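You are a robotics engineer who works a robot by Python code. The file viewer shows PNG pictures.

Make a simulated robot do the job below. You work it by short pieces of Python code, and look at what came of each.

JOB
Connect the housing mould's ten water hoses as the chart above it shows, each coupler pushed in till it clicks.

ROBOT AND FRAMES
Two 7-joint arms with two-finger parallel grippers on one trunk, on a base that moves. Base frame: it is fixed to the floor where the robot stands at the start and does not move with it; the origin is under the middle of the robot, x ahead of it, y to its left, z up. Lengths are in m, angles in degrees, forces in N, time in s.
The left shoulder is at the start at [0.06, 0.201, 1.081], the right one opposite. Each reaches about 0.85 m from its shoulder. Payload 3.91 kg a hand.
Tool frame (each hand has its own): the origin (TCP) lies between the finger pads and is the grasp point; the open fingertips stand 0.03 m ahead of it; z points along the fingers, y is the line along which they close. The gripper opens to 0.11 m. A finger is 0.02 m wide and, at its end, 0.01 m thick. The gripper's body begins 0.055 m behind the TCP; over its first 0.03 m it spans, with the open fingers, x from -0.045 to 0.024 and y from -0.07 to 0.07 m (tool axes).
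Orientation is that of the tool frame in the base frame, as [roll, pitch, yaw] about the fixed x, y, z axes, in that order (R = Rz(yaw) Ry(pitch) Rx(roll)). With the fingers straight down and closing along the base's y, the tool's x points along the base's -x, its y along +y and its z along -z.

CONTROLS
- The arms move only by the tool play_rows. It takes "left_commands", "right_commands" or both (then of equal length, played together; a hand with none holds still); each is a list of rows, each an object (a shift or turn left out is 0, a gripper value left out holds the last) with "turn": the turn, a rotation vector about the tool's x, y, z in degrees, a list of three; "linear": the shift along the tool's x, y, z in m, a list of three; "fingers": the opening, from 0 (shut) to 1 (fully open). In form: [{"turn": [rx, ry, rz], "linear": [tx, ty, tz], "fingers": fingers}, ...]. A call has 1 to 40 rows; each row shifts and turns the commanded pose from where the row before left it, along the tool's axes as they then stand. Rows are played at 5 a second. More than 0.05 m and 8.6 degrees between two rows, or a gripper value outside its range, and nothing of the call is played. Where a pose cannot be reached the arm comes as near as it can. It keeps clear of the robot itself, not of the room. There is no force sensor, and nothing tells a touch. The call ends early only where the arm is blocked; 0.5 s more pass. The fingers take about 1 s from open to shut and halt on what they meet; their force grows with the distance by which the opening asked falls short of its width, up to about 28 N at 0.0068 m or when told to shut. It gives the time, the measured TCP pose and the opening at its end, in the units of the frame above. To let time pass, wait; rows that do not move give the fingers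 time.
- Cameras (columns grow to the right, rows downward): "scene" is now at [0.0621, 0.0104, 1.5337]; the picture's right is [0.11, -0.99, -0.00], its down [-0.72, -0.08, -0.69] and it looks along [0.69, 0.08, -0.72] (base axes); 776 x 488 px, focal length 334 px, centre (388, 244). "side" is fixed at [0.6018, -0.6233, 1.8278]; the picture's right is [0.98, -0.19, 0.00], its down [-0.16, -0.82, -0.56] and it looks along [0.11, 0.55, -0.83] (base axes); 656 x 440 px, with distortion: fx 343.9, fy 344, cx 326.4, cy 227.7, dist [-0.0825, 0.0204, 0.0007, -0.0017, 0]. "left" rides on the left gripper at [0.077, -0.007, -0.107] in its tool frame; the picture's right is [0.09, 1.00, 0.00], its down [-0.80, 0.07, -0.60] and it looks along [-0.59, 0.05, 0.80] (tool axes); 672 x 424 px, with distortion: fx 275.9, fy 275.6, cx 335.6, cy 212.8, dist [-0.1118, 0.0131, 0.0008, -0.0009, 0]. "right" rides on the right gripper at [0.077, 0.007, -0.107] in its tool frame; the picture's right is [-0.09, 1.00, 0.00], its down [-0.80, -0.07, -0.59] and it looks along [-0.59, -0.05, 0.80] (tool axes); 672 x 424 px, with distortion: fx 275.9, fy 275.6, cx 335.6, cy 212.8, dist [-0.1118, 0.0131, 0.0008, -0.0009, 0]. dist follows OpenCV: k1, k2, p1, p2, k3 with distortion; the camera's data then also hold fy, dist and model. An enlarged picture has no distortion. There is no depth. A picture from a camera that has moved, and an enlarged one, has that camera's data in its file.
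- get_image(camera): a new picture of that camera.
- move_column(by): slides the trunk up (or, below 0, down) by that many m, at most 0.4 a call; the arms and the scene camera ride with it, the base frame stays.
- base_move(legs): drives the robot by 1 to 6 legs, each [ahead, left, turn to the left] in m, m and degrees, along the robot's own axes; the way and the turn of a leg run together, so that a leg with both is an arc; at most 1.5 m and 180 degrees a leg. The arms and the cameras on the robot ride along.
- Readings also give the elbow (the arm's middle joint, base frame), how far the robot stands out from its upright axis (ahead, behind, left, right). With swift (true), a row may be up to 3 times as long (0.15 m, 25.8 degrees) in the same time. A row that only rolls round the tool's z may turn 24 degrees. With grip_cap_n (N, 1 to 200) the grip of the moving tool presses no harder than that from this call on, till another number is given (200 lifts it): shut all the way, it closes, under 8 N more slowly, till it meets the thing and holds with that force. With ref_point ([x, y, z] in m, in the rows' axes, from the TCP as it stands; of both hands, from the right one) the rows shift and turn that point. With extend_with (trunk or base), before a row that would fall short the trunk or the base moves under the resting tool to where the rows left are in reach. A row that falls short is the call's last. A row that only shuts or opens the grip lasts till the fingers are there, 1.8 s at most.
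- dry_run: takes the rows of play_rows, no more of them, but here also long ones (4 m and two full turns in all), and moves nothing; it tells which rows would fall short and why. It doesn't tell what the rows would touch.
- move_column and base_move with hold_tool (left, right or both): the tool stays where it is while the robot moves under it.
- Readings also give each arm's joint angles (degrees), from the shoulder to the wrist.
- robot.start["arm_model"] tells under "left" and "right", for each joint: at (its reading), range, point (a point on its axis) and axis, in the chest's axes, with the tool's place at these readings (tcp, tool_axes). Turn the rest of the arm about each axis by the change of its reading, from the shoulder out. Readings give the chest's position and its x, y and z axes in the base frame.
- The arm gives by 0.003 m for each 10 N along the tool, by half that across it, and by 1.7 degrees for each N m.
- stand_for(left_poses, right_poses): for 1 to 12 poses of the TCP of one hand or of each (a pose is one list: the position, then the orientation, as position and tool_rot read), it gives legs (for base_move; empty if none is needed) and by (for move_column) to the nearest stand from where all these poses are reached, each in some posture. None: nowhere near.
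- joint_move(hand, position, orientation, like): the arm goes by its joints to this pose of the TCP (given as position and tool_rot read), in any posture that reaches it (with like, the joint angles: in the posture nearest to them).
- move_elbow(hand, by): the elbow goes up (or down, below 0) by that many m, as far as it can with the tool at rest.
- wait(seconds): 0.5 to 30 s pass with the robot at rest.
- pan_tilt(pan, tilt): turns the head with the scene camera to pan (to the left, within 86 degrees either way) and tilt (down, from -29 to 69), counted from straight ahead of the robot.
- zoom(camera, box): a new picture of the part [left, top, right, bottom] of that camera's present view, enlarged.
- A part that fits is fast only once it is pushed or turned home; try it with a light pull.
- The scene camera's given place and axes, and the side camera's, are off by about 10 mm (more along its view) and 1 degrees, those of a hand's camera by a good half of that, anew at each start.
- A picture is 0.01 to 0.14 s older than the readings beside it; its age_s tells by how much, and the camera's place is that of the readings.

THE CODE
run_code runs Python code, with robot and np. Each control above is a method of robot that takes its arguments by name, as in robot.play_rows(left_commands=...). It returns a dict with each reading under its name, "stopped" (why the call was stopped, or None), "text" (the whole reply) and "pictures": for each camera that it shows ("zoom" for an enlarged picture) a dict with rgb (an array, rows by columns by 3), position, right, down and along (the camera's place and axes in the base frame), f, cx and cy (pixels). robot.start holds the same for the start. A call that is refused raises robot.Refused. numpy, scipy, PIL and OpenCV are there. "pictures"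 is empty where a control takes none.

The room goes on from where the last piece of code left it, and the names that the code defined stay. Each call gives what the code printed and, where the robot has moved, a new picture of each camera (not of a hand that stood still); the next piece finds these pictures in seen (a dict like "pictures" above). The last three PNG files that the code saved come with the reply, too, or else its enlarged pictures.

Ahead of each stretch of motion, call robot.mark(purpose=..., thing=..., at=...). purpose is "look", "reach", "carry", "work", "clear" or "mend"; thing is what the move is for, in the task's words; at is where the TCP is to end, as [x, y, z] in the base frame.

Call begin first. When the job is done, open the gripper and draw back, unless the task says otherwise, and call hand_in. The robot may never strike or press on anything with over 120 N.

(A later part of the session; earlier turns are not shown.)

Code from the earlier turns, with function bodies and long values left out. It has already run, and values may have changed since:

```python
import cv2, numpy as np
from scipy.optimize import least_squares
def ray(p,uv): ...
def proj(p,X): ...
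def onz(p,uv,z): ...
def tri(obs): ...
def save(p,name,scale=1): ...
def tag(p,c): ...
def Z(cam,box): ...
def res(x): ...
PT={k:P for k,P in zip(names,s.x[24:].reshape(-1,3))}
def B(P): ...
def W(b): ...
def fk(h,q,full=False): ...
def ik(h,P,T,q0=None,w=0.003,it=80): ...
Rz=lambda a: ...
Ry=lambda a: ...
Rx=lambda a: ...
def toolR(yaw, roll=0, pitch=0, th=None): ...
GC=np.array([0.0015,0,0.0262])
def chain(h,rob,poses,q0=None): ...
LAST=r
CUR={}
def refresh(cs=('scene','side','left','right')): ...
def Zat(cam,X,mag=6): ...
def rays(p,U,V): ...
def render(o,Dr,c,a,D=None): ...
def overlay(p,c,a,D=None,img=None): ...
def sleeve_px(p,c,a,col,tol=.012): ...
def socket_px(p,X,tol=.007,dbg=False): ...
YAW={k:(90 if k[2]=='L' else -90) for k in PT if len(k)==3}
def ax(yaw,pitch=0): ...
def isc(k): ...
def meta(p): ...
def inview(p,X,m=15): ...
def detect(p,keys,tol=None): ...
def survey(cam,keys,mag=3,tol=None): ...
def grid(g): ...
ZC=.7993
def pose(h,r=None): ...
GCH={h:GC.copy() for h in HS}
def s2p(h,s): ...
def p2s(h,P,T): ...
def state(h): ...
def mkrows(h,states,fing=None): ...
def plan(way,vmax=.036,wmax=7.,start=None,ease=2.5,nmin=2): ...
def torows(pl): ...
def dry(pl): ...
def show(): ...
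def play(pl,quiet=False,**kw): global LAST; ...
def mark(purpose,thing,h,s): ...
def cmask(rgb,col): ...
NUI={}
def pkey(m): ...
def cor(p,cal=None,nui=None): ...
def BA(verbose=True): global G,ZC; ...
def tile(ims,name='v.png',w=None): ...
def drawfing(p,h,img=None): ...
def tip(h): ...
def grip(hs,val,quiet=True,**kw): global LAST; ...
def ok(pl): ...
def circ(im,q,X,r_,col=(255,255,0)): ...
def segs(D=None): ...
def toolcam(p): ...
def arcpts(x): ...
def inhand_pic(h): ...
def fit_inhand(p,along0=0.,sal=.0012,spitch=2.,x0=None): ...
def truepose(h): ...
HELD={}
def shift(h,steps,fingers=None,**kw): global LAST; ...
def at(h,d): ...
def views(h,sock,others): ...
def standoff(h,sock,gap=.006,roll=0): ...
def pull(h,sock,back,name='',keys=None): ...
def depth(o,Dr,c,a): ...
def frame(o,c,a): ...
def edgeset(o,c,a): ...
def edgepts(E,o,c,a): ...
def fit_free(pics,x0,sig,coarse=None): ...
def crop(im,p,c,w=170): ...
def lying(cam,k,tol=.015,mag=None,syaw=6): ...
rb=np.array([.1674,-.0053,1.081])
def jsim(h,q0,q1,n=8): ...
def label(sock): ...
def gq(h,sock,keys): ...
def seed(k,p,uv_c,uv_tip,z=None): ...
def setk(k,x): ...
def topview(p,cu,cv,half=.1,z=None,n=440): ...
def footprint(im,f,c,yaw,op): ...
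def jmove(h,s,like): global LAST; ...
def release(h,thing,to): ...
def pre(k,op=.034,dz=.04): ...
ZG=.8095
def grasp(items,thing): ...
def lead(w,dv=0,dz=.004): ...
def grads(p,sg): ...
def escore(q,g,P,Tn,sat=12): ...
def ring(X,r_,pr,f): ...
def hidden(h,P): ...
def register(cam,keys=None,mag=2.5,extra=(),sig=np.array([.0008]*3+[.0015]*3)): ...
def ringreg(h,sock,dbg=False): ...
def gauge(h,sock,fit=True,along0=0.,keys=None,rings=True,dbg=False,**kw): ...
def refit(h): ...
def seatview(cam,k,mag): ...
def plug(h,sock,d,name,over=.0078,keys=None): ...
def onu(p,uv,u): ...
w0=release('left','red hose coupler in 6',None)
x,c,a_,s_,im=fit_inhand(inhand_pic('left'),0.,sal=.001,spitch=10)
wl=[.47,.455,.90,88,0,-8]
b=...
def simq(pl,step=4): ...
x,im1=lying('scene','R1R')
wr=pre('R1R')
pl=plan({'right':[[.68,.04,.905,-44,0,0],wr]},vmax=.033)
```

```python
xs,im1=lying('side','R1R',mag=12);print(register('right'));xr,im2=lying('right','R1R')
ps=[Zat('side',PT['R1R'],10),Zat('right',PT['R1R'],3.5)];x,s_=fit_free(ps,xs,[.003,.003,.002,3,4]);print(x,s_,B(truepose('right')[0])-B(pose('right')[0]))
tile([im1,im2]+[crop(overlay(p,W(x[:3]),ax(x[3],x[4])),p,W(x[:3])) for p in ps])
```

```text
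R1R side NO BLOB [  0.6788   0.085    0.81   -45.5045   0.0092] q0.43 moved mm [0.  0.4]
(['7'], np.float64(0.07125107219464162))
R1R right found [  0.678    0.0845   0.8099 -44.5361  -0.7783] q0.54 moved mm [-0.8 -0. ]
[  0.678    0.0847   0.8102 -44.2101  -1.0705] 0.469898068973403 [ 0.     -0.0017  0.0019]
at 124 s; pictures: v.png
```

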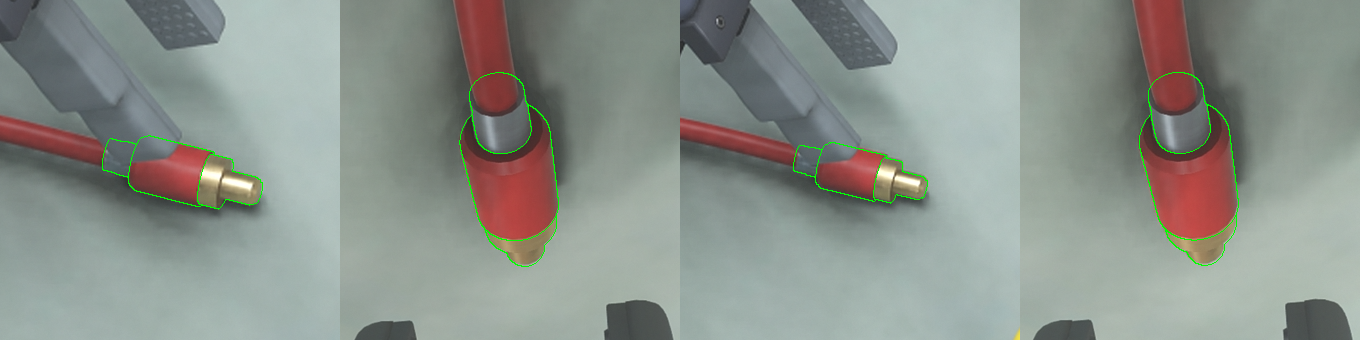

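```python
def aim(h,k):
    """reading-frame grasp target for lying coupler k, from the hand camera, fixed on sockets and on k itself"""
    refresh((h,));ks,e=register(h);x,im=lying(h,k);p=CUR[h];key=pkey(p);e0=NUI[key].copy();m=dict(meta(p),dist=None)
    uv=proj(cor(m),W(x[:3]));pts=[PT[j] for j in ks];uvs=[proj(cor(m),P) for P in pts];sig=np.array([.001]*3+[.0015]*3)
    def rs(e):
        q=cor(m,None,{key:e});r=[(proj(q,PT[k])-uv)*((PT[k]-q['position'])@q['along'])/q['f']/.0005]
        r+=[(proj(q,P)-u)*((P-q['position'])@q['along'])/q['f']/.0003 for P,u in zip(pts,uvs)]
        return np.r_[np.concatenate(r),e/sig]
    NUI[key]=least_squares(rs,e0,x_scale=.001).x
    c=B(onz(cor(m),uv,ZC));c=(c+B(PT[k]))/2 if np.linalg.norm(c-B(PT[k]))<.003 else c;off=B(truepose(h)[0])-B(pose(h)[0])
    print(h,k,'refs',ks,'true-read',(off*1e3).round(1));return np.r_[c[:2]-off[:2],ZG-np.clip(off[2],-.002,.002)*.8,x[3],0,0],im
def grasp(way,thing):
    for h in way:GCH[h]=GC.copy()
    h=list(way)[-1];mark('reach',thing,h,way[h]);play(plan({h:[w] for h,w in way.items()},vmax=.018,ease=1.5),quiet=True);grip(list(way),0);refresh(tuple(way));good=True
    for h in way:
        x,c,a,s_,im=fit_inhand(inhand_pic(h),0.,sal=.001);HELD[h]=(c,a,x);print(h,'open',LAST[h+'_opening'],'z %.4f'%state(h)[2],(x*[1e3,1e3,1e3,1,1]).round(2),'q%.2f'%s_)
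        good&=.0135<LAST[h+'_opening']<.0175 and s_>.4
    return good
setk('R1R',xs);wr,_=aim('right','R1R')
if grasp({'right':wr},'red hose for 5 - OUT B'):
    wr=standoff('right','OB')
    pl=plan({'left':[[.52,.42,.925,82,0,-7],[.63,.245,1.0,55,0,-7],[.695,.08,1.045,28,0,-7],[.715,.01,1.035,18,0,-7],[.72,.005,1.03,16,0,-7]],
             'right':[[.68,.065,.895,-43,0,0],[.69,-.09,1.025,-32,0,0],[.73,-.225,1.0,-10,0,0],lead(wr),wr]},vmax=.032,wmax=7);simq(pl)
    if ok(pl):
        mark('carry','red hose to OUT B','right',wr);r=play(pl)
        d,im=gauge('right','OB');refresh(('side','scene'));views('right','OB',[('side',20)])
```

```text
R1R right found [  0.678    0.0845   0.81   -44.5318  -0.79  ] q0.55 moved mm [-0.8 -0.5]
right R1R refs ['7'] true-read [ 0.8 -1.7  1.5]
right open 0.0156 z 0.8087 [-0.27 -0.48  0.82 -0.95 -0.52] q0.59
left min [-31.  17. -35.  82. -61.  28.  69.] max [  1.  42.   3. 126. -42.  60. 107.] end [-31.  42.   3.  82. -43.  58.  69.] err 0.0000
right min [-61.  28. -37.  69. -34.  22.  14.] max [ -8.  83. -13. 103. -17.  51. 104.] end [ -8.  37. -13.  91. -24.  23.  14.] err 0.0001
t 131.0 rows 21
left [ 0.7186  0.004   1.0293 16.0989 -0.1857 -7.0998] open 0.0155 q [-30.9, 40.8, 2.7, 83.7, -43.2, 57.9, 69.6] elb [0.42 0.17 1.36]
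right [ 0.788  -0.2442  0.9546  0.1497 -0.0865  0.1   ] open 0.0156 q [-7.9, 36.3, -12.9, 92.1, -25.1, 22.6, 14.6] elb [ 0.43 -0.27  1.35]
right->OB: tip-socket mm [-6.23 -0.96  0.36] yaw -0.5 pitch -1.1 | inhand [-1.1 -0.4  1.2 -1.2 -0.7] q0.62 | ref ['9', '5', '4'] res 0.13 rings ['OB', 'OC', 'OD', '6', '12'] [-0.3 -0.1 -0. ] | true-read [ 0.5 -1.2 -1.1]
at 131 s; pictures: scene, right, left, side, v.png
```

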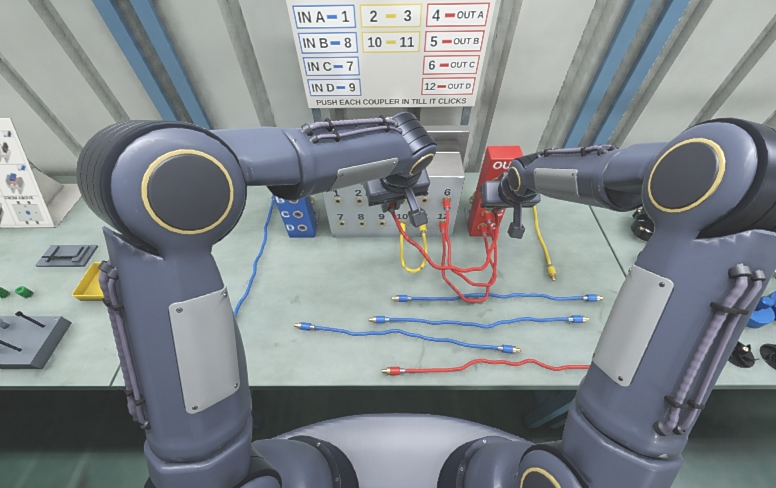

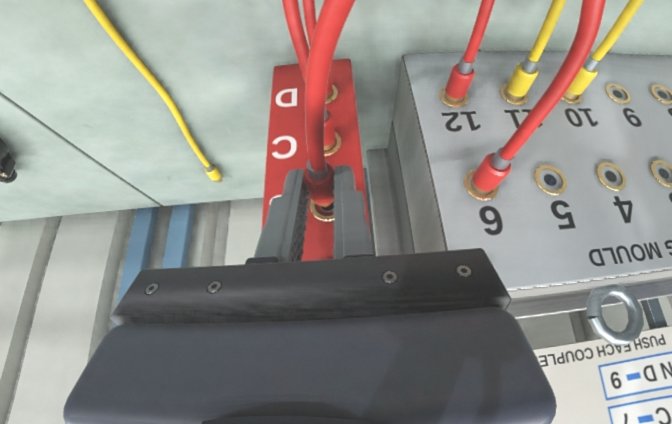

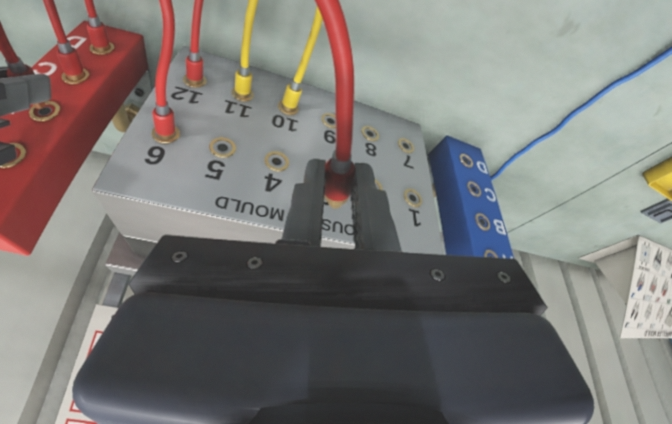

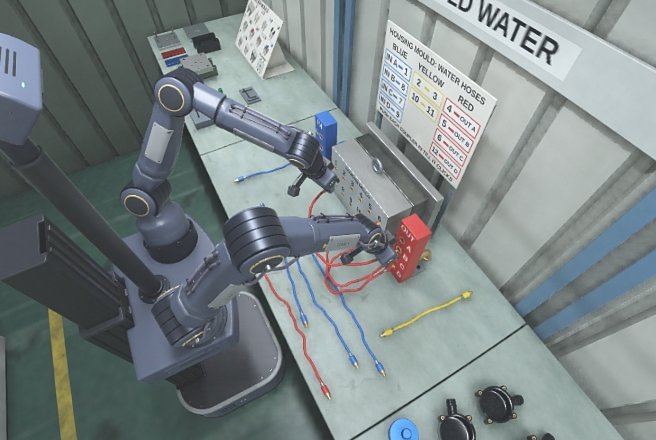

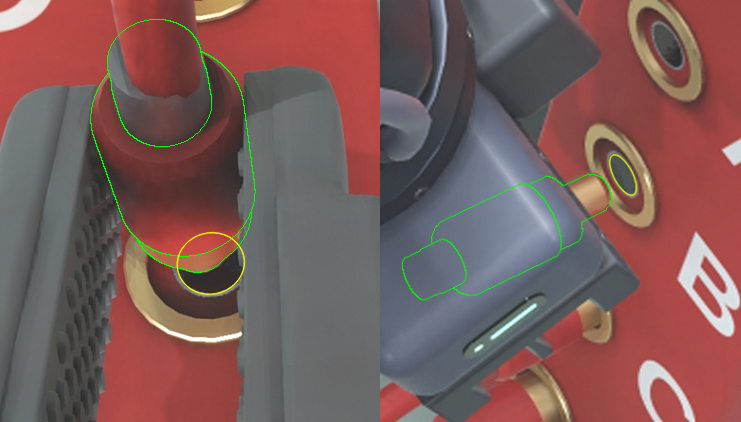

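```python
def refit(h,**kw):
    refresh((h,));x,c,a,s_,im=fit_inhand(inhand_pic(h),HELD[h][2][0]*.5,sal=.001,**kw);HELD[h]=(c,a,x);print(h,'inhand',(x*[1e3,1e3,1e3,1,1]).round(2),'q%.2f'%s_)
if plug('right','OB',d,'red hose'):
    refit('left',spitch=10);wl=standoff('left','5');w0=release('right','red hose coupler in OUT B',None)
    pl=plan({'left':[None,[.75,-.045,.99,7,0,wl[5]],lead(wl),wl],'right':[w0,[.70,-.33,1.02,-25,0,0,.034],[.64,-.43,.98,-58,0,0,.034],[.635,-.44,.975,-62,0,0,.034]]},vmax=.032);simq(pl)
    if ok(pl):
        mark('carry','red hose coupler to 5','left',wl);r=play(pl)
        d,im=gauge('left','5',along0=.0003,spitch=10);refresh(('side',));views('left','5',[('side',20)])
```

```text
pushed [12.1  0.1 -0.5] dpitch -0.9
pulled [12.2 -0.5 -0. ] dpitch 0.6, slip [-0.4  0.   0.2] LATCHED t 133.7
left inhand [0.02 0.06 3.24 6.52 0.29] q0.61
left min [-31.  42.   3.  64. -46.  51.  55.] max [-28.  62.   7.  83. -43.  58.  69.] end [-28.  62.   7.  64. -46.  52.  55.] err 0.0001
right min [-25.  20. -49.  89. -40.  24.  13.] max [ -7.  39. -12. 107. -24.  31.  72.] end [-24.  27. -49. 106. -38.  30.  72.] err 0.0000
t 138.0 rows 14
left [ 0.7872 -0.0813  0.9479 -0.3506 -0.0922 -6.4   ] open 0.0155 q [-27.9, 61.4, 6.9, 65.2, -46.1, 51.3, 55.2] elb [0.49 0.12 1.28]
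right [  0.6374  -0.4427   0.9765 -62.1503   0.0867  -0.1   ] open 0.0339 q [-24.0, 26.3, -49.3, 106.6, -38.6, 30.3, 72.2] elb [ 0.36 -0.25  1.39]
left->5: tip-socket mm [-4.24 -1.71 -0.32] yaw 0.2 pitch 0.2 | inhand [0.3 0.  3.1 6.6 0.5] q0.60 | ref ['8', '9', '7', '2', '1', '3', 'OA', '4'] res 0.15 rings ['5', '4', '6', '11', '10'] [-0.   0.  -0.3] | true-read [ 1.9 -1.3 -2.1]
at 138 s; pictures: scene, right, left, side, v.png
```

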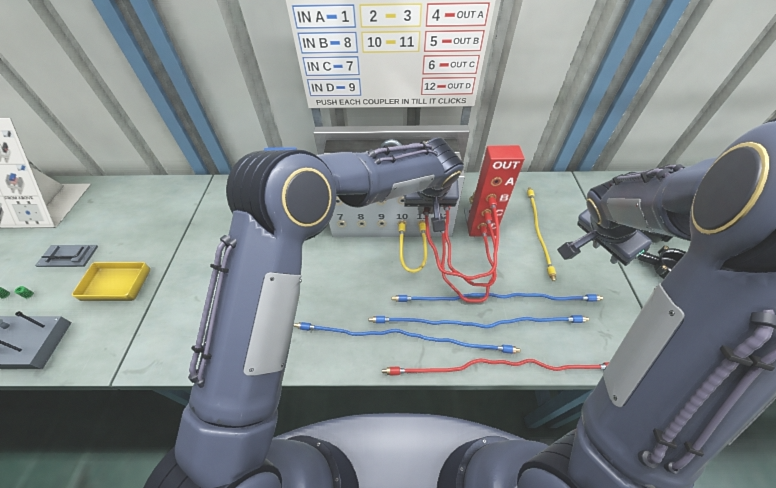

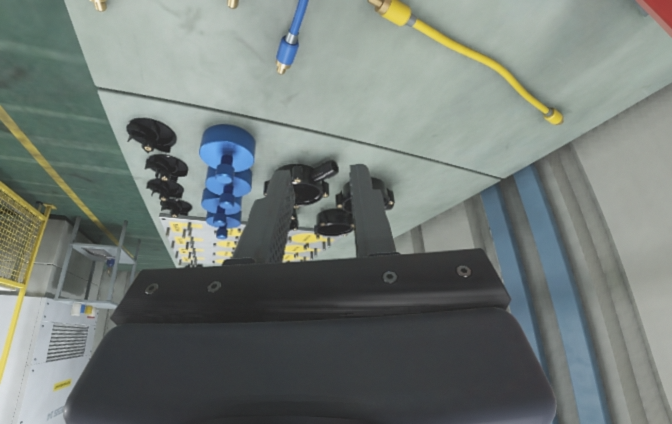

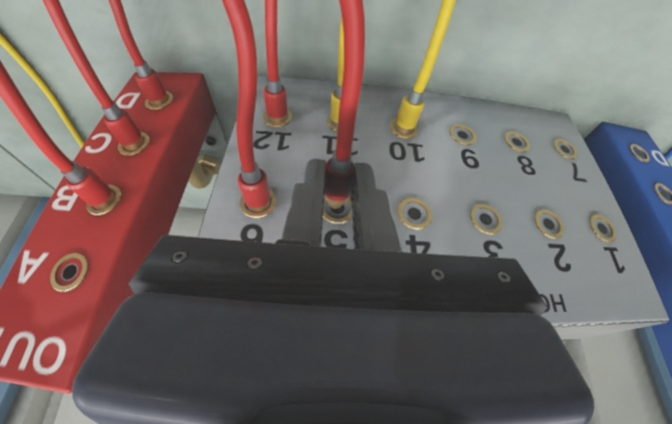

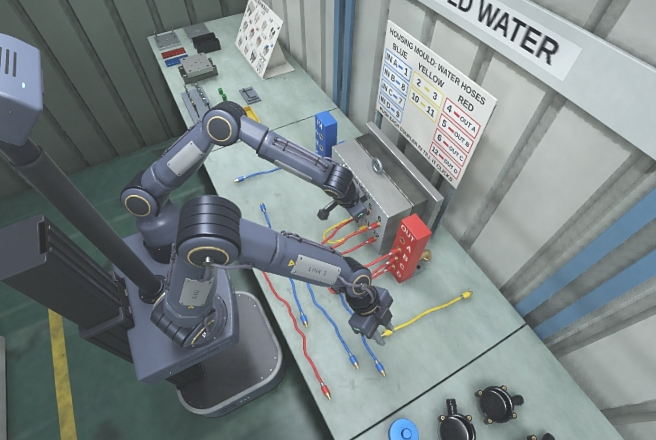

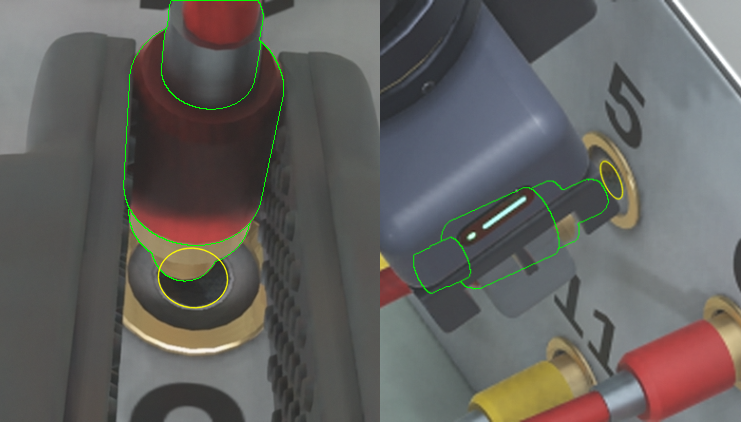

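```python
g=plug('left','5',d,'red hose');refresh()
a=Zat('side',W([.66,-.17,.83]),4);b=Zat('scene',W([.66,-.17,.83]),4.5)
for k in ('B4L','B4R'):x,_=lying('scene' if k=='B4L' else 'side',k);setk(k,x)
tile([a,b])
```

```text
pushed [10.2  0.2 -0.1] dpitch -0.9
pulled [10.3  0.2  0. ] dpitch 0.6, slip [-0.8 -0.   0.9] LATCHED t 140.7
B4L scene found [ 0.6231 -0.0258  0.81   89.9901  0.228 ] q0.54 moved mm [-0.1  0.2]
B4R side found [  0.6233  -0.4809   0.81   -90.0549  -0.0431] q0.54 moved mm [ 0.3 -0.4]
at 141 s; pictures: scene, left, side, v.png
```

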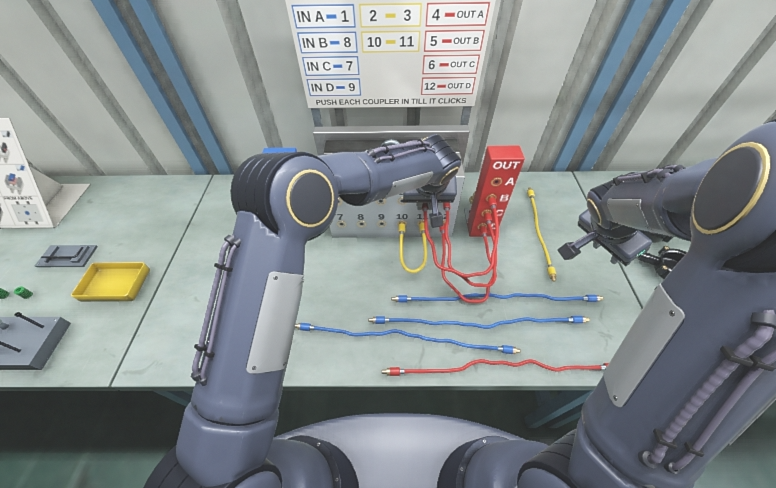

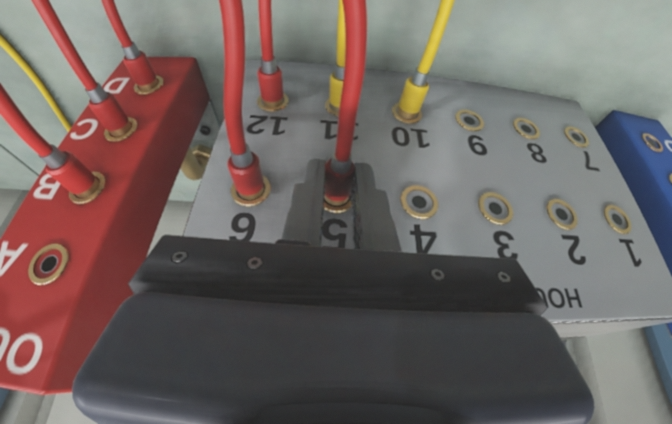

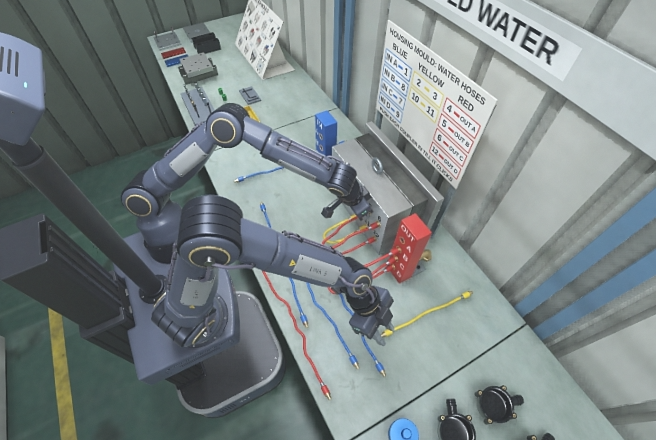

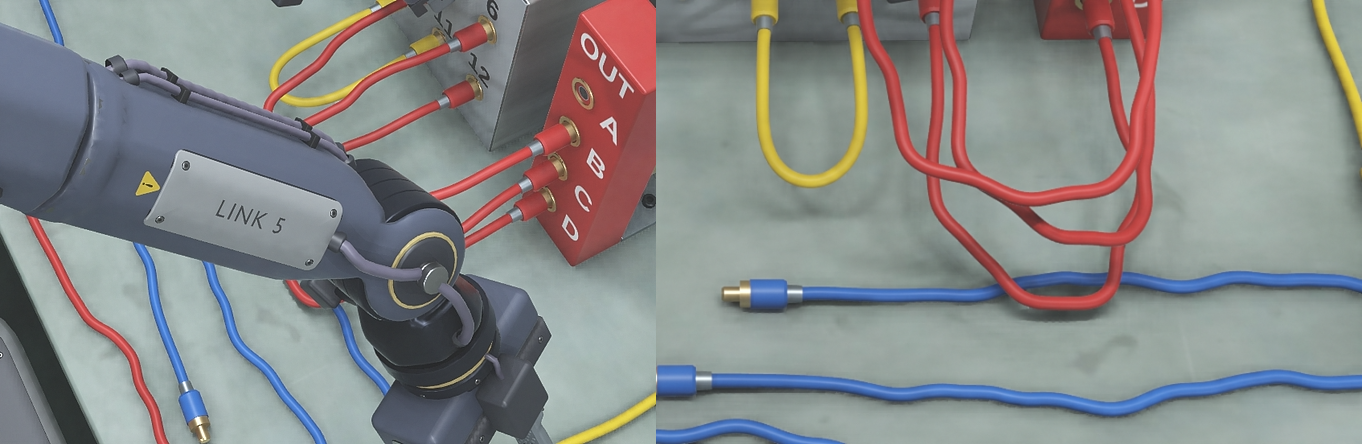

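```python
for k,cam in (('B2L','side'),('B2R','side'),('B3L','scene'),('B3R','side'),('R4L','side'),('R4R','side')):x,_=lying(cam,k);setk(k,x)
ims=[]
for k in ('B2R',):
    b_=B(PT[k]);im,f=topview(Zat('scene',PT[k],5),b_[0],b_[1],.07,z=.806);footprint(im,f,b_,YAW[k],.028);ims.append(im)
tile(ims)
GCH['left']=GC.copy();wl,wr=pre('B2L'),pre('B2R',.028);sl=state('left')
pl=plan({'left':[np.r_[sl+[-.025,0,.045,0,0,0],.029],[.68,.06,1.02,35,0,0,.034],[.565,.19,.91,78,0,0],wl],'right':[None,[.59,-.39,.97,-70,0,0],[.505,-.265,.895,-93,0,0,.028],wr]},vmax=.034,wmax=7.5);simq(pl);print(ok(pl))
```

```text
B2L side found [ 0.5513  0.2004  0.81   82.9753 -0.0504] q0.69 moved mm [-0.1  0.3]
B2R side found [  0.4973  -0.2518   0.81   -96.9242   0.1625] q0.60 moved mm [ 0.  -0.6]
B3L scene found [ 0.5677  0.028   0.81   90.6094  0.3317] q0.54 moved mm [-0.3 -0. ]
B3R side found [  0.5678  -0.4272   0.81   -90.0058   0.0696] q0.55 moved mm [ 0.1 -0.5]
R4L side NO BLOB [ 0.4486 -0.0053  0.81   90.105   0.0065] q0.03 moved mm [-1.7 -0.7]
R4R side found [  0.459   -0.4596   0.81   -88.7843   0.0675] q0.57 moved mm [0.  0.4]
left min [-40.  33. -23.  61. -51.  41.  52.] max [-27.  64.   8. 119. -45.  59. 148.] end [-36.  49. -23. 119. -51.  41. 148.] err 0.0001
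right min [-54.  27. -60. 106. -42.  29.  71.] max [-23.  55. -47. 127. -21.  36. 130.] end [-50.  55. -47. 126. -21.  29. 130.] err 0.0001
True
at 141 s; pictures: scene, side, v.png
```

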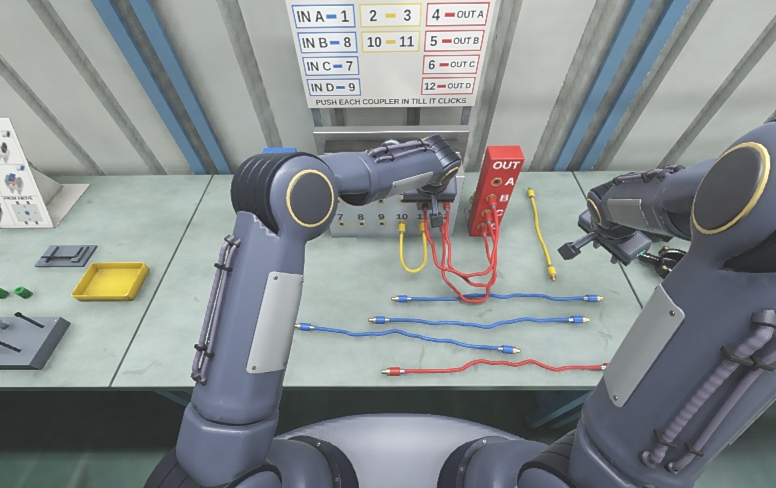

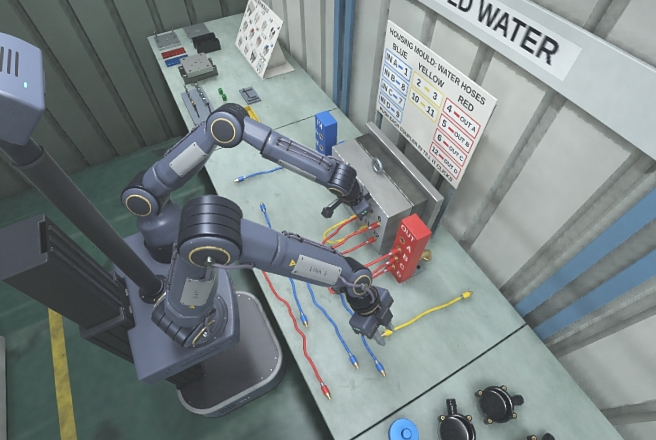

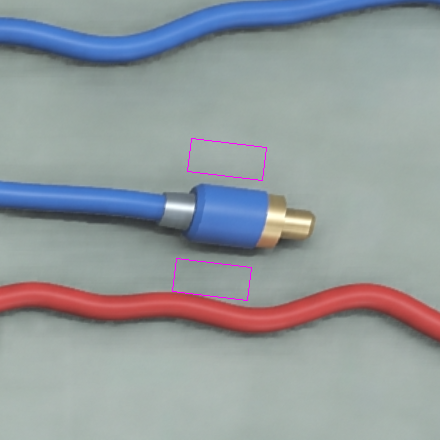

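```python
PT['R4L']=W([.4503,-.0046,ZC]);wr=pre('B2R',.024);w0=release('left','red hose coupler in 5',None)
pl=plan({'left':[w0,[.68,.06,1.02,35,0,0,.034],[.565,.19,.91,78,0,0],wl],'right':[None,[.59,-.39,.97,-70,0,0],[.505,-.265,.895,-93,0,0,.024],wr]},vmax=.034,wmax=7.5)
mark('reach','blue hose for IN D - 9','left',wl);r=play(pl)
wl,im1=aim('left','B2L');wr,im2=aim('right','B2R');refresh(('side','scene'))
a=Zat('side',W([.66,-.17,.86]),4);b=Zat('scene',W([.66,-.17,.86]),4.5);tile([im1,im2,a,b],w=340)
```

```text
t 146.3 rows 18
left [ 0.5493  0.2005  0.8535 83.1997  0.3464  0.0006] open 0.0333 q [-35.5, 47.7, -22.4, 119.8, -51.9, 41.9, 148.1] elb [0.43 0.14 1.34]
right [  0.4967  -0.2516   0.8493 -96.8503   0.0868  -0.2   ] open 0.0238 q [-49.9, 54.1, -46.5, 127.0, -23.6, 28.7, 132.5] elb [ 0.4  -0.08  1.34]
B2L left found [ 0.5504  0.1994  0.8099 82.9453 -0.4075] q0.53 moved mm [-0.8 -1. ]
left B2L refs ['IC', 'ID'] true-read [ 0.8  0.2 -1.2]
B2R right found [  0.4961  -0.25     0.8099 -96.9273  -0.4481] q0.59 moved mm [-1.2  1.7]
right B2R refs [] true-read [ 1.6 -0.2  1.1]
at 146 s; pictures: scene, right, left, side, v.png
```

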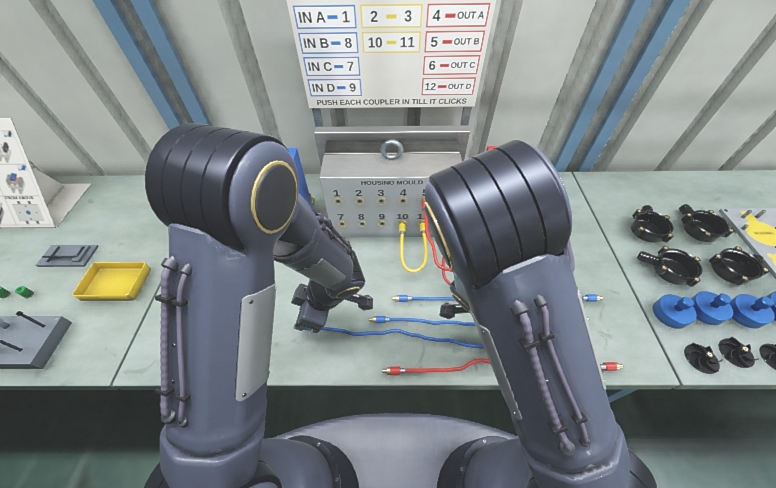

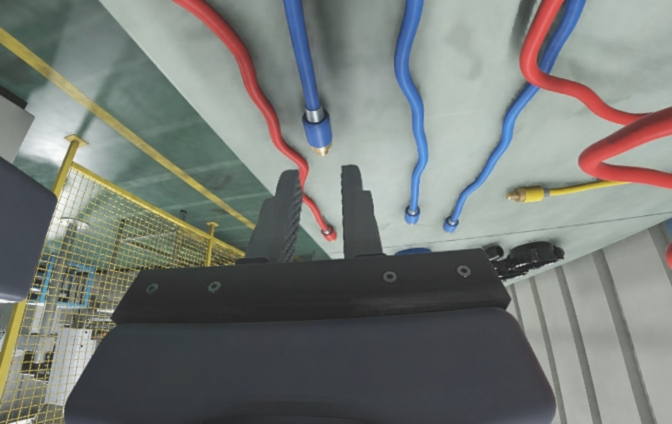

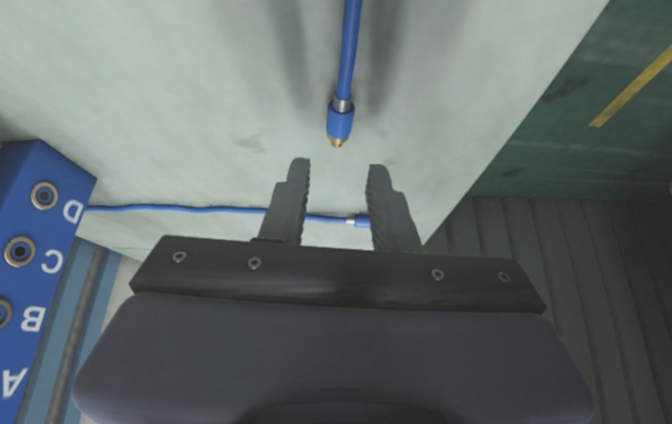

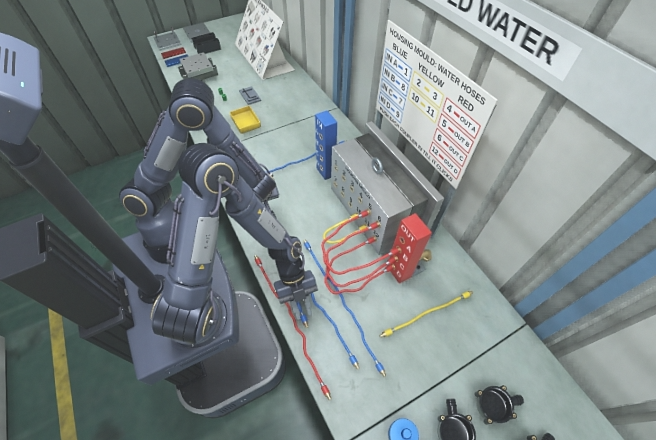

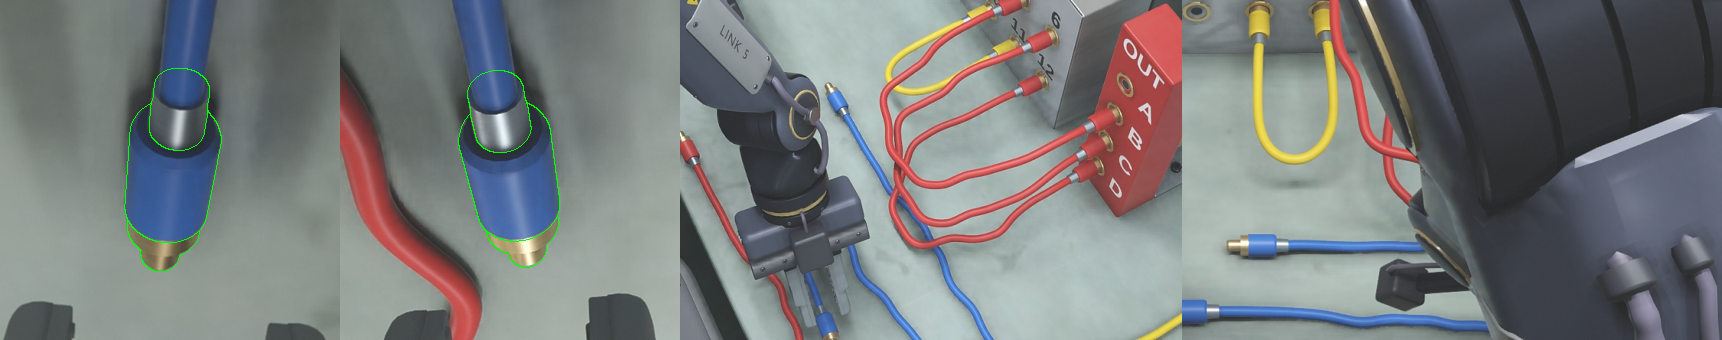

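```python
def both(sl,sr):
    dl,_=gauge('left',sl,along0=.0003);dr,_=gauge('right',sr);ims=[]
    for h,k in (('left',sl),('right',sr)):
        P,T=truepose(h);c=P+T@HELD[h][0];a=T@HELD[h][1];z=Zat(h,c+a*.017,5);im=overlay(z,c,a);circ(im,cor(z),PT[k],.0048);ims.append(im[:,170:500])
    tile(ims);return dl,dr
if grasp({'right':wr,'left':wl},'blue hose for IN D - 9'):
    wl=standoff('left','ID');wr=standoff('right','9')
    pl=plan({'left':[[.551,.205,.875,80,0,0],[.57,.285,.925,56,0,0],[.68,.27,.905,18,0,0],lead(wl),wl],
             'right':[[.497,-.24,.875,-92,0,0],[.535,-.07,.925,-55,0,0],[.67,.022,.915,-17,0,0],lead(wr),wr]},vmax=.032,wmax=7);simq(pl)
    if ok(pl):
        mark('carry','blue hose to IN D and 9','left',wl);r=play(pl);dl,dr=both('ID','9')
```

```text
right open 0.015 z 0.8095 [-0.22 -0.33 -0.9  -0.39 -0.18] q0.64
left open 0.0154 z 0.8095 [ 0.25 -0.07  1.   -1.06  0.47] q0.60
left min [-36.  25. -29.  92. -83.  10.  49.] max [  8.  57.   1. 129. -53.  44. 154.] end [  8.  48.   1.  92. -67.  15.  49.] err 0.0001
right min [-71.  46. -48.  78. -46.  23.  63.] max [-34.  65. -14. 128. -22.  43. 134.] end [-34.  65. -14.  78. -45.  26.  63.] err 0.0000
t 153.5 rows 21
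left [ 0.7875  0.2447  0.8476 -0.2503 -0.0864  0.2   ] open 0.0152 q [6.9, 47.4, -0.6, 93.6, -67.1, 13.9, 49.7] elb [0.48 0.3  1.29]
right [ 0.7884  0.0275  0.8603  0.0497  0.0867 -0.1   ] open 0.015 q [-34.7, 64.5, -14.6, 79.0, -44.2, 25.5, 63.4] elb [ 0.48 -0.09  1.28]
left->ID: tip-socket mm [-4.21 -0.63  0.3 ] yaw 0.1 pitch 0.8 | inhand [1.  0.  0.2 0.6 0.3] q0.57 | ref ['8', '7', '2'] res 0.14 rings ['ID', '7', '8', '2'] [ 0.3 -0.1 -0.1] | true-read [ 0.7 -0.9  0.2]
right->9: tip-socket mm [-4.55  0.37 -0.45] yaw -0.7 pitch -0.4 | inhand [ 0.  -0.4 -1.  -0.4 -0.8] q0.60 | ref ['8', '7', 'IC'] res 0.08 rings ['9', '8', '10', '7', '11'] [ 0.1  0.1 -0.1] | true-read [0.2 0.3 0.6]
at 154 s; pictures: scene, right, left, side, v.png
```

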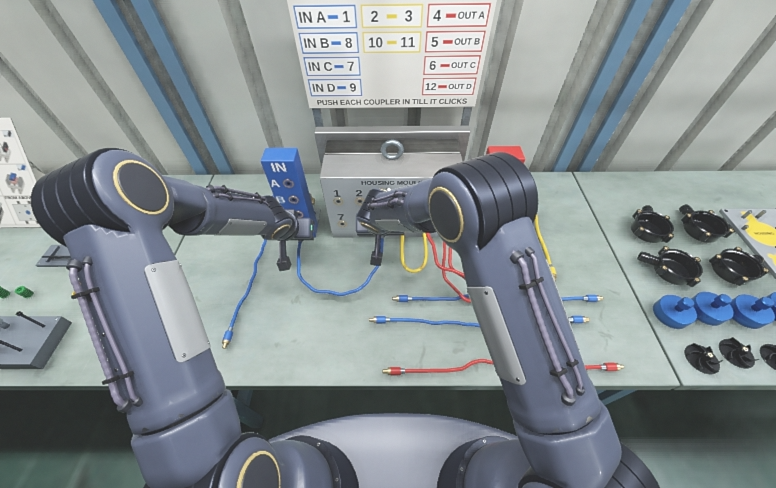

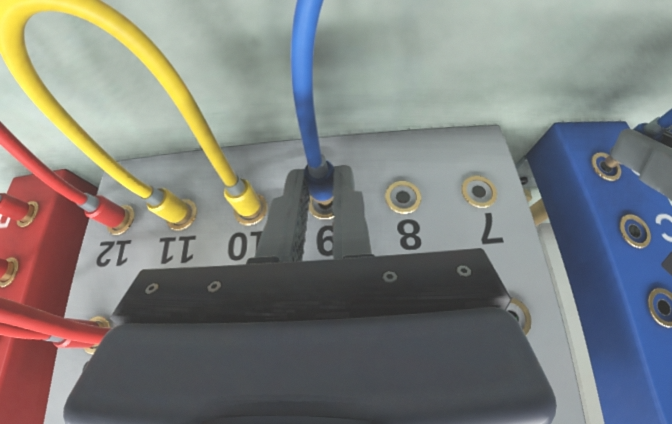

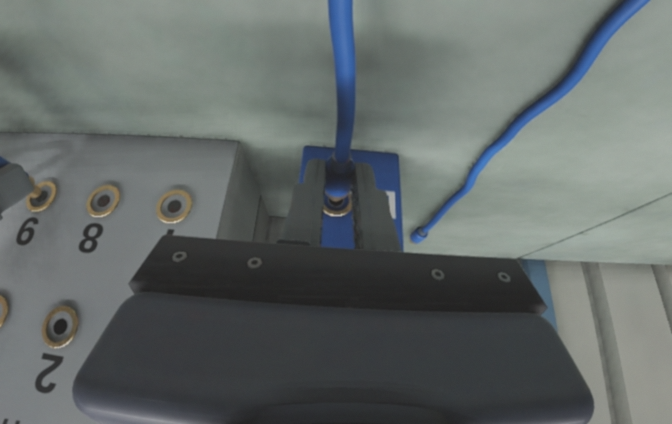

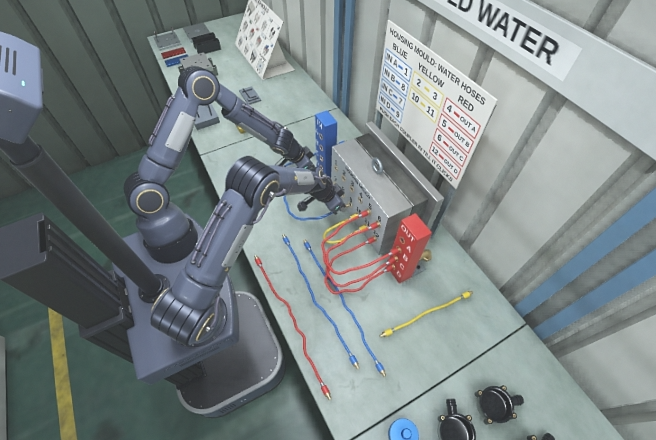

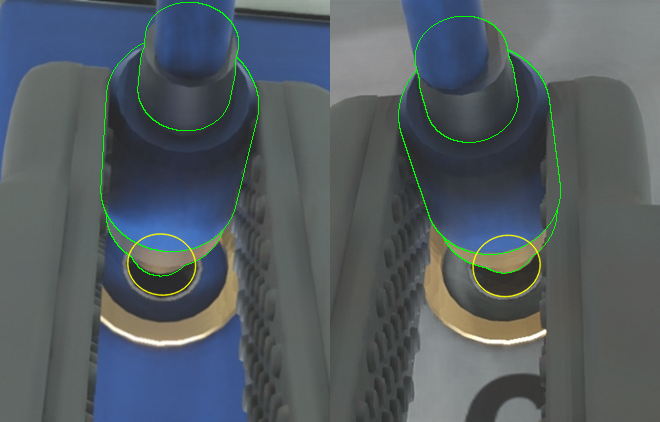

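```python
g1=plug('left','ID',dl,'blue hose');g2=False
if g1:
    wL=release('left','blue hose coupler in IN D',None)
    dr,_=gauge('right','9');g2=plug('right','9',dr,'blue hose')
if g2:
    wR=release('right','blue hose coupler in 9',None);wl,wr=pre('B3L'),pre('B3R')
    pl=plan({'left':[wL,[.70,.235,.94,15,0,0,.034],[.60,.14,.93,60,0,0],[.569,.04,.885,87,0,0],wl],
             'right':[wR,[.665,-.02,1.0,-18,0,0,.034],[.585,-.28,.99,-66,0,0],[.569,-.415,.895,-87,0,0],wr]},vmax=.036,wmax=7.5);simq(pl)
    if ok(pl):
        mark('reach','blue hose for IN C - 7','left',wl);r=play(pl);wl,im1=aim('left','B3L');wr,im2=aim('right','B3R');tile([im1,im2])
```

```text
pushed [10.1  0.4 -0.4] dpitch -1.1
pulled [10.2  0.4 -0.5] dpitch 0.4, slip [ 0.  -0.   0.5] LATCHED t 156.1
right->9: tip-socket mm [-3.81 -0.79 -0.32] yaw -0.4 pitch 1.1 | inhand [ 0.7 -0.4 -1.7  1.2 -0.4] q0.57 | ref ['8', '7', 'IC'] res 0.07 rings ['9', '8', '10', '7', '11'] [ 0.1  0.1 -0.2] | true-read [ 1.8 -1.3  0.7]
pushed [11.4 -0.1  0.1] dpitch -0.7
pulled [13.2 -0.1 -0.1] dpitch 0.5, slip [ 0.5  0.2 -0. ] LATCHED t 159.6
left min [-41.  28. -10.  90. -73.  16.  44.] max [  9.  62.   5. 118. -37.  66. 156.] end [-40.  62.  -5.  94. -37.  64. 156.] err 0.0001
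right min [-56.  24. -49.  75. -47.  22.  61.] max [-19.  66. -12. 119. -42.  47. 115.] end [-19.  47. -48. 113. -43.  22. 115.] err 0.0000
t 166.3 rows 22
left [ 0.5697  0.029   0.8497 90.1497 -0.0865  0.1   ] open 0.0341 q [-39.0, 61.7, -3.2, 94.4, -39.5, 64.9, 157.5] elb [0.46 0.07 1.3 ]
right [  0.5641  -0.4236   0.8513 -90.1503  -0.433    0.0009] open 0.0331 q [-20.0, 46.2, -49.0, 114.7, -43.6, 22.4, 115.4] elb [ 0.46 -0.21  1.33]
B3L left found [ 0.5681  0.0279  0.8099 90.3057 -0.4258] q0.55 moved mm [ 0.4 -0.1]
left B3L refs ['8', '7', '1'] true-read [ 0.7  0.1 -0.8]
B3R right found [  0.5679  -0.4252   0.8099 -90.2229  -0.4994] q0.56 moved mm [0.1 2.1]
right B3R refs [] true-read [-0.3 -1.1  0.9]
at 166 s; pictures: scene, right, left, side, v.png
```

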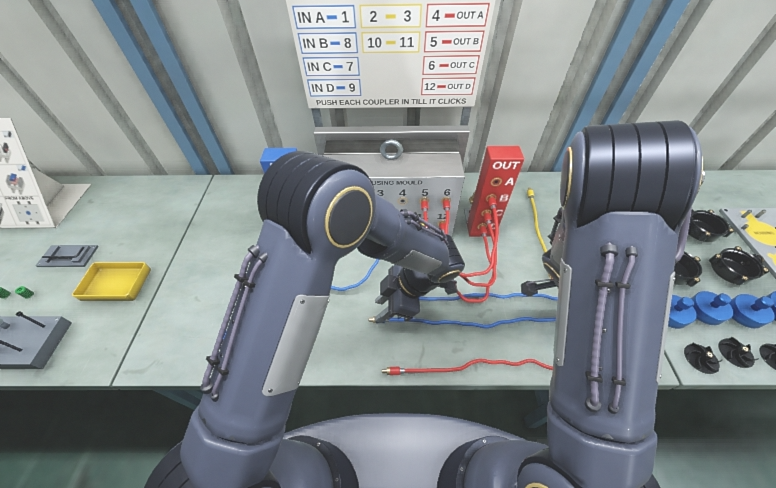

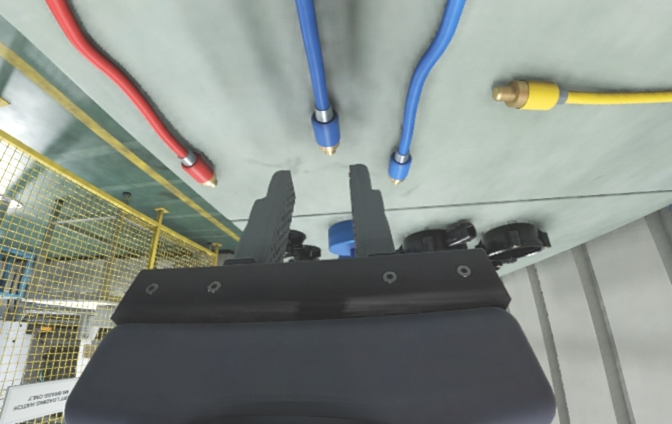

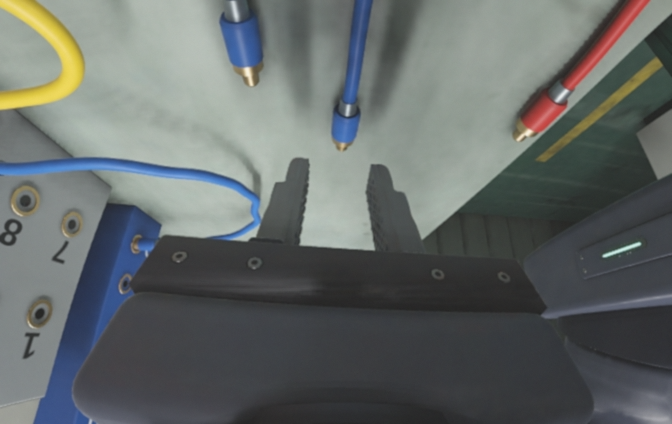

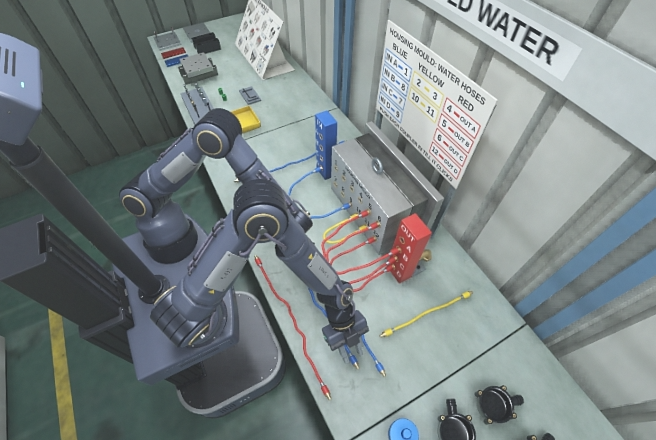

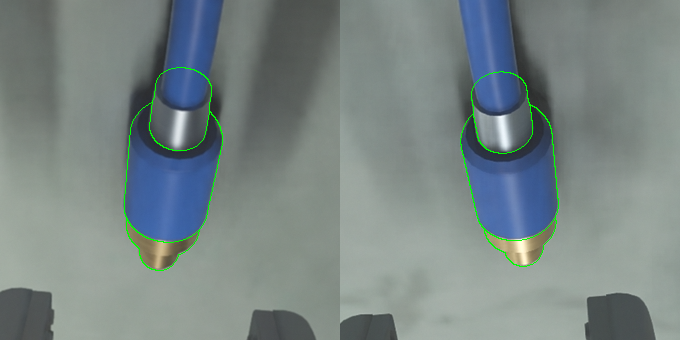

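```python
def solo(h,k,**kw):
    d,im=gauge(h,k,along0=.0003 if h=='left' else 0.,**kw);refresh(('side',));views(h,k,[('side',20)]);return d
if grasp({'right':wr,'left':wl},'blue hose for IN C - 7'):
    wl=standoff('left','IC')
    pl=plan({'left':[[.564,.036,.885,87,0,0],[.56,.18,.95,60,0,0],[.68,.25,.94,18,0,0],lead(wl),wl],
             'right':[[.56,-.412,.885,-87,0,0],[.535,-.2,.96,-62,0,0],[.62,-.04,.985,-32,0,0],[.695,.01,.965,-17,0,0],[.70,.015,.96,-15,0,0]]},vmax=.033,wmax=7);simq(pl)
    if ok(pl):
        mark('carry','blue hose to IN C','left',wl);r=play(pl);dl=solo('left','IC')
```

```text
right open 0.0154 z 0.8082 [-0.22 -0.37 -0.96 -0.28  0.12] q0.62
left open 0.0151 z 0.8099 [-0.4   0.12 -0.17 -0.68  0.07] q0.60
left min [-40.  23. -11.  92. -75.  20.  39.] max [ 10.  67.   7. 126. -39.  67. 159.] end [ 10.  42.   7.  92. -58.  23.  39.] err 0.0001
right min [-65.  30. -52.  93. -48.  17.  80.] max [-16.  55. -19. 128. -40.  47. 119.] end [-49.  49. -19.  93. -41.  38.  80.] err 0.0001
t 173.8 rows 22
left [ 0.7882  0.2418  0.9006  0.0997 -0.3457  0.2006] open 0.0151 q [10.1, 41.3, 8.0, 93.1, -59.0, 22.6, 40.2] elb [0.45 0.32 1.31]
right [  0.6988   0.0152   0.9586 -15.0503  -0.43     0.7009] open 0.0154 q [-50.8, 49.0, -20.6, 94.0, -41.8, 37.8, 81.0] elb [ 0.39 -0.1   1.36]
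left->IC: tip-socket mm [-3.16 -3.43  0.67] yaw 0.6 pitch 1.3 | inhand [-0.3  0.1 -0.3  1.1  0.4] q0.58 | ref ['8', '7', '2', '3'] res 0.06 rings ['IC', 'ID', '7', '1', '8'] [ 0.1  0.  -0.4] | true-read [ 1.8 -0.9 -0.5]
at 174 s; pictures: scene, right, left, side, v.png
```

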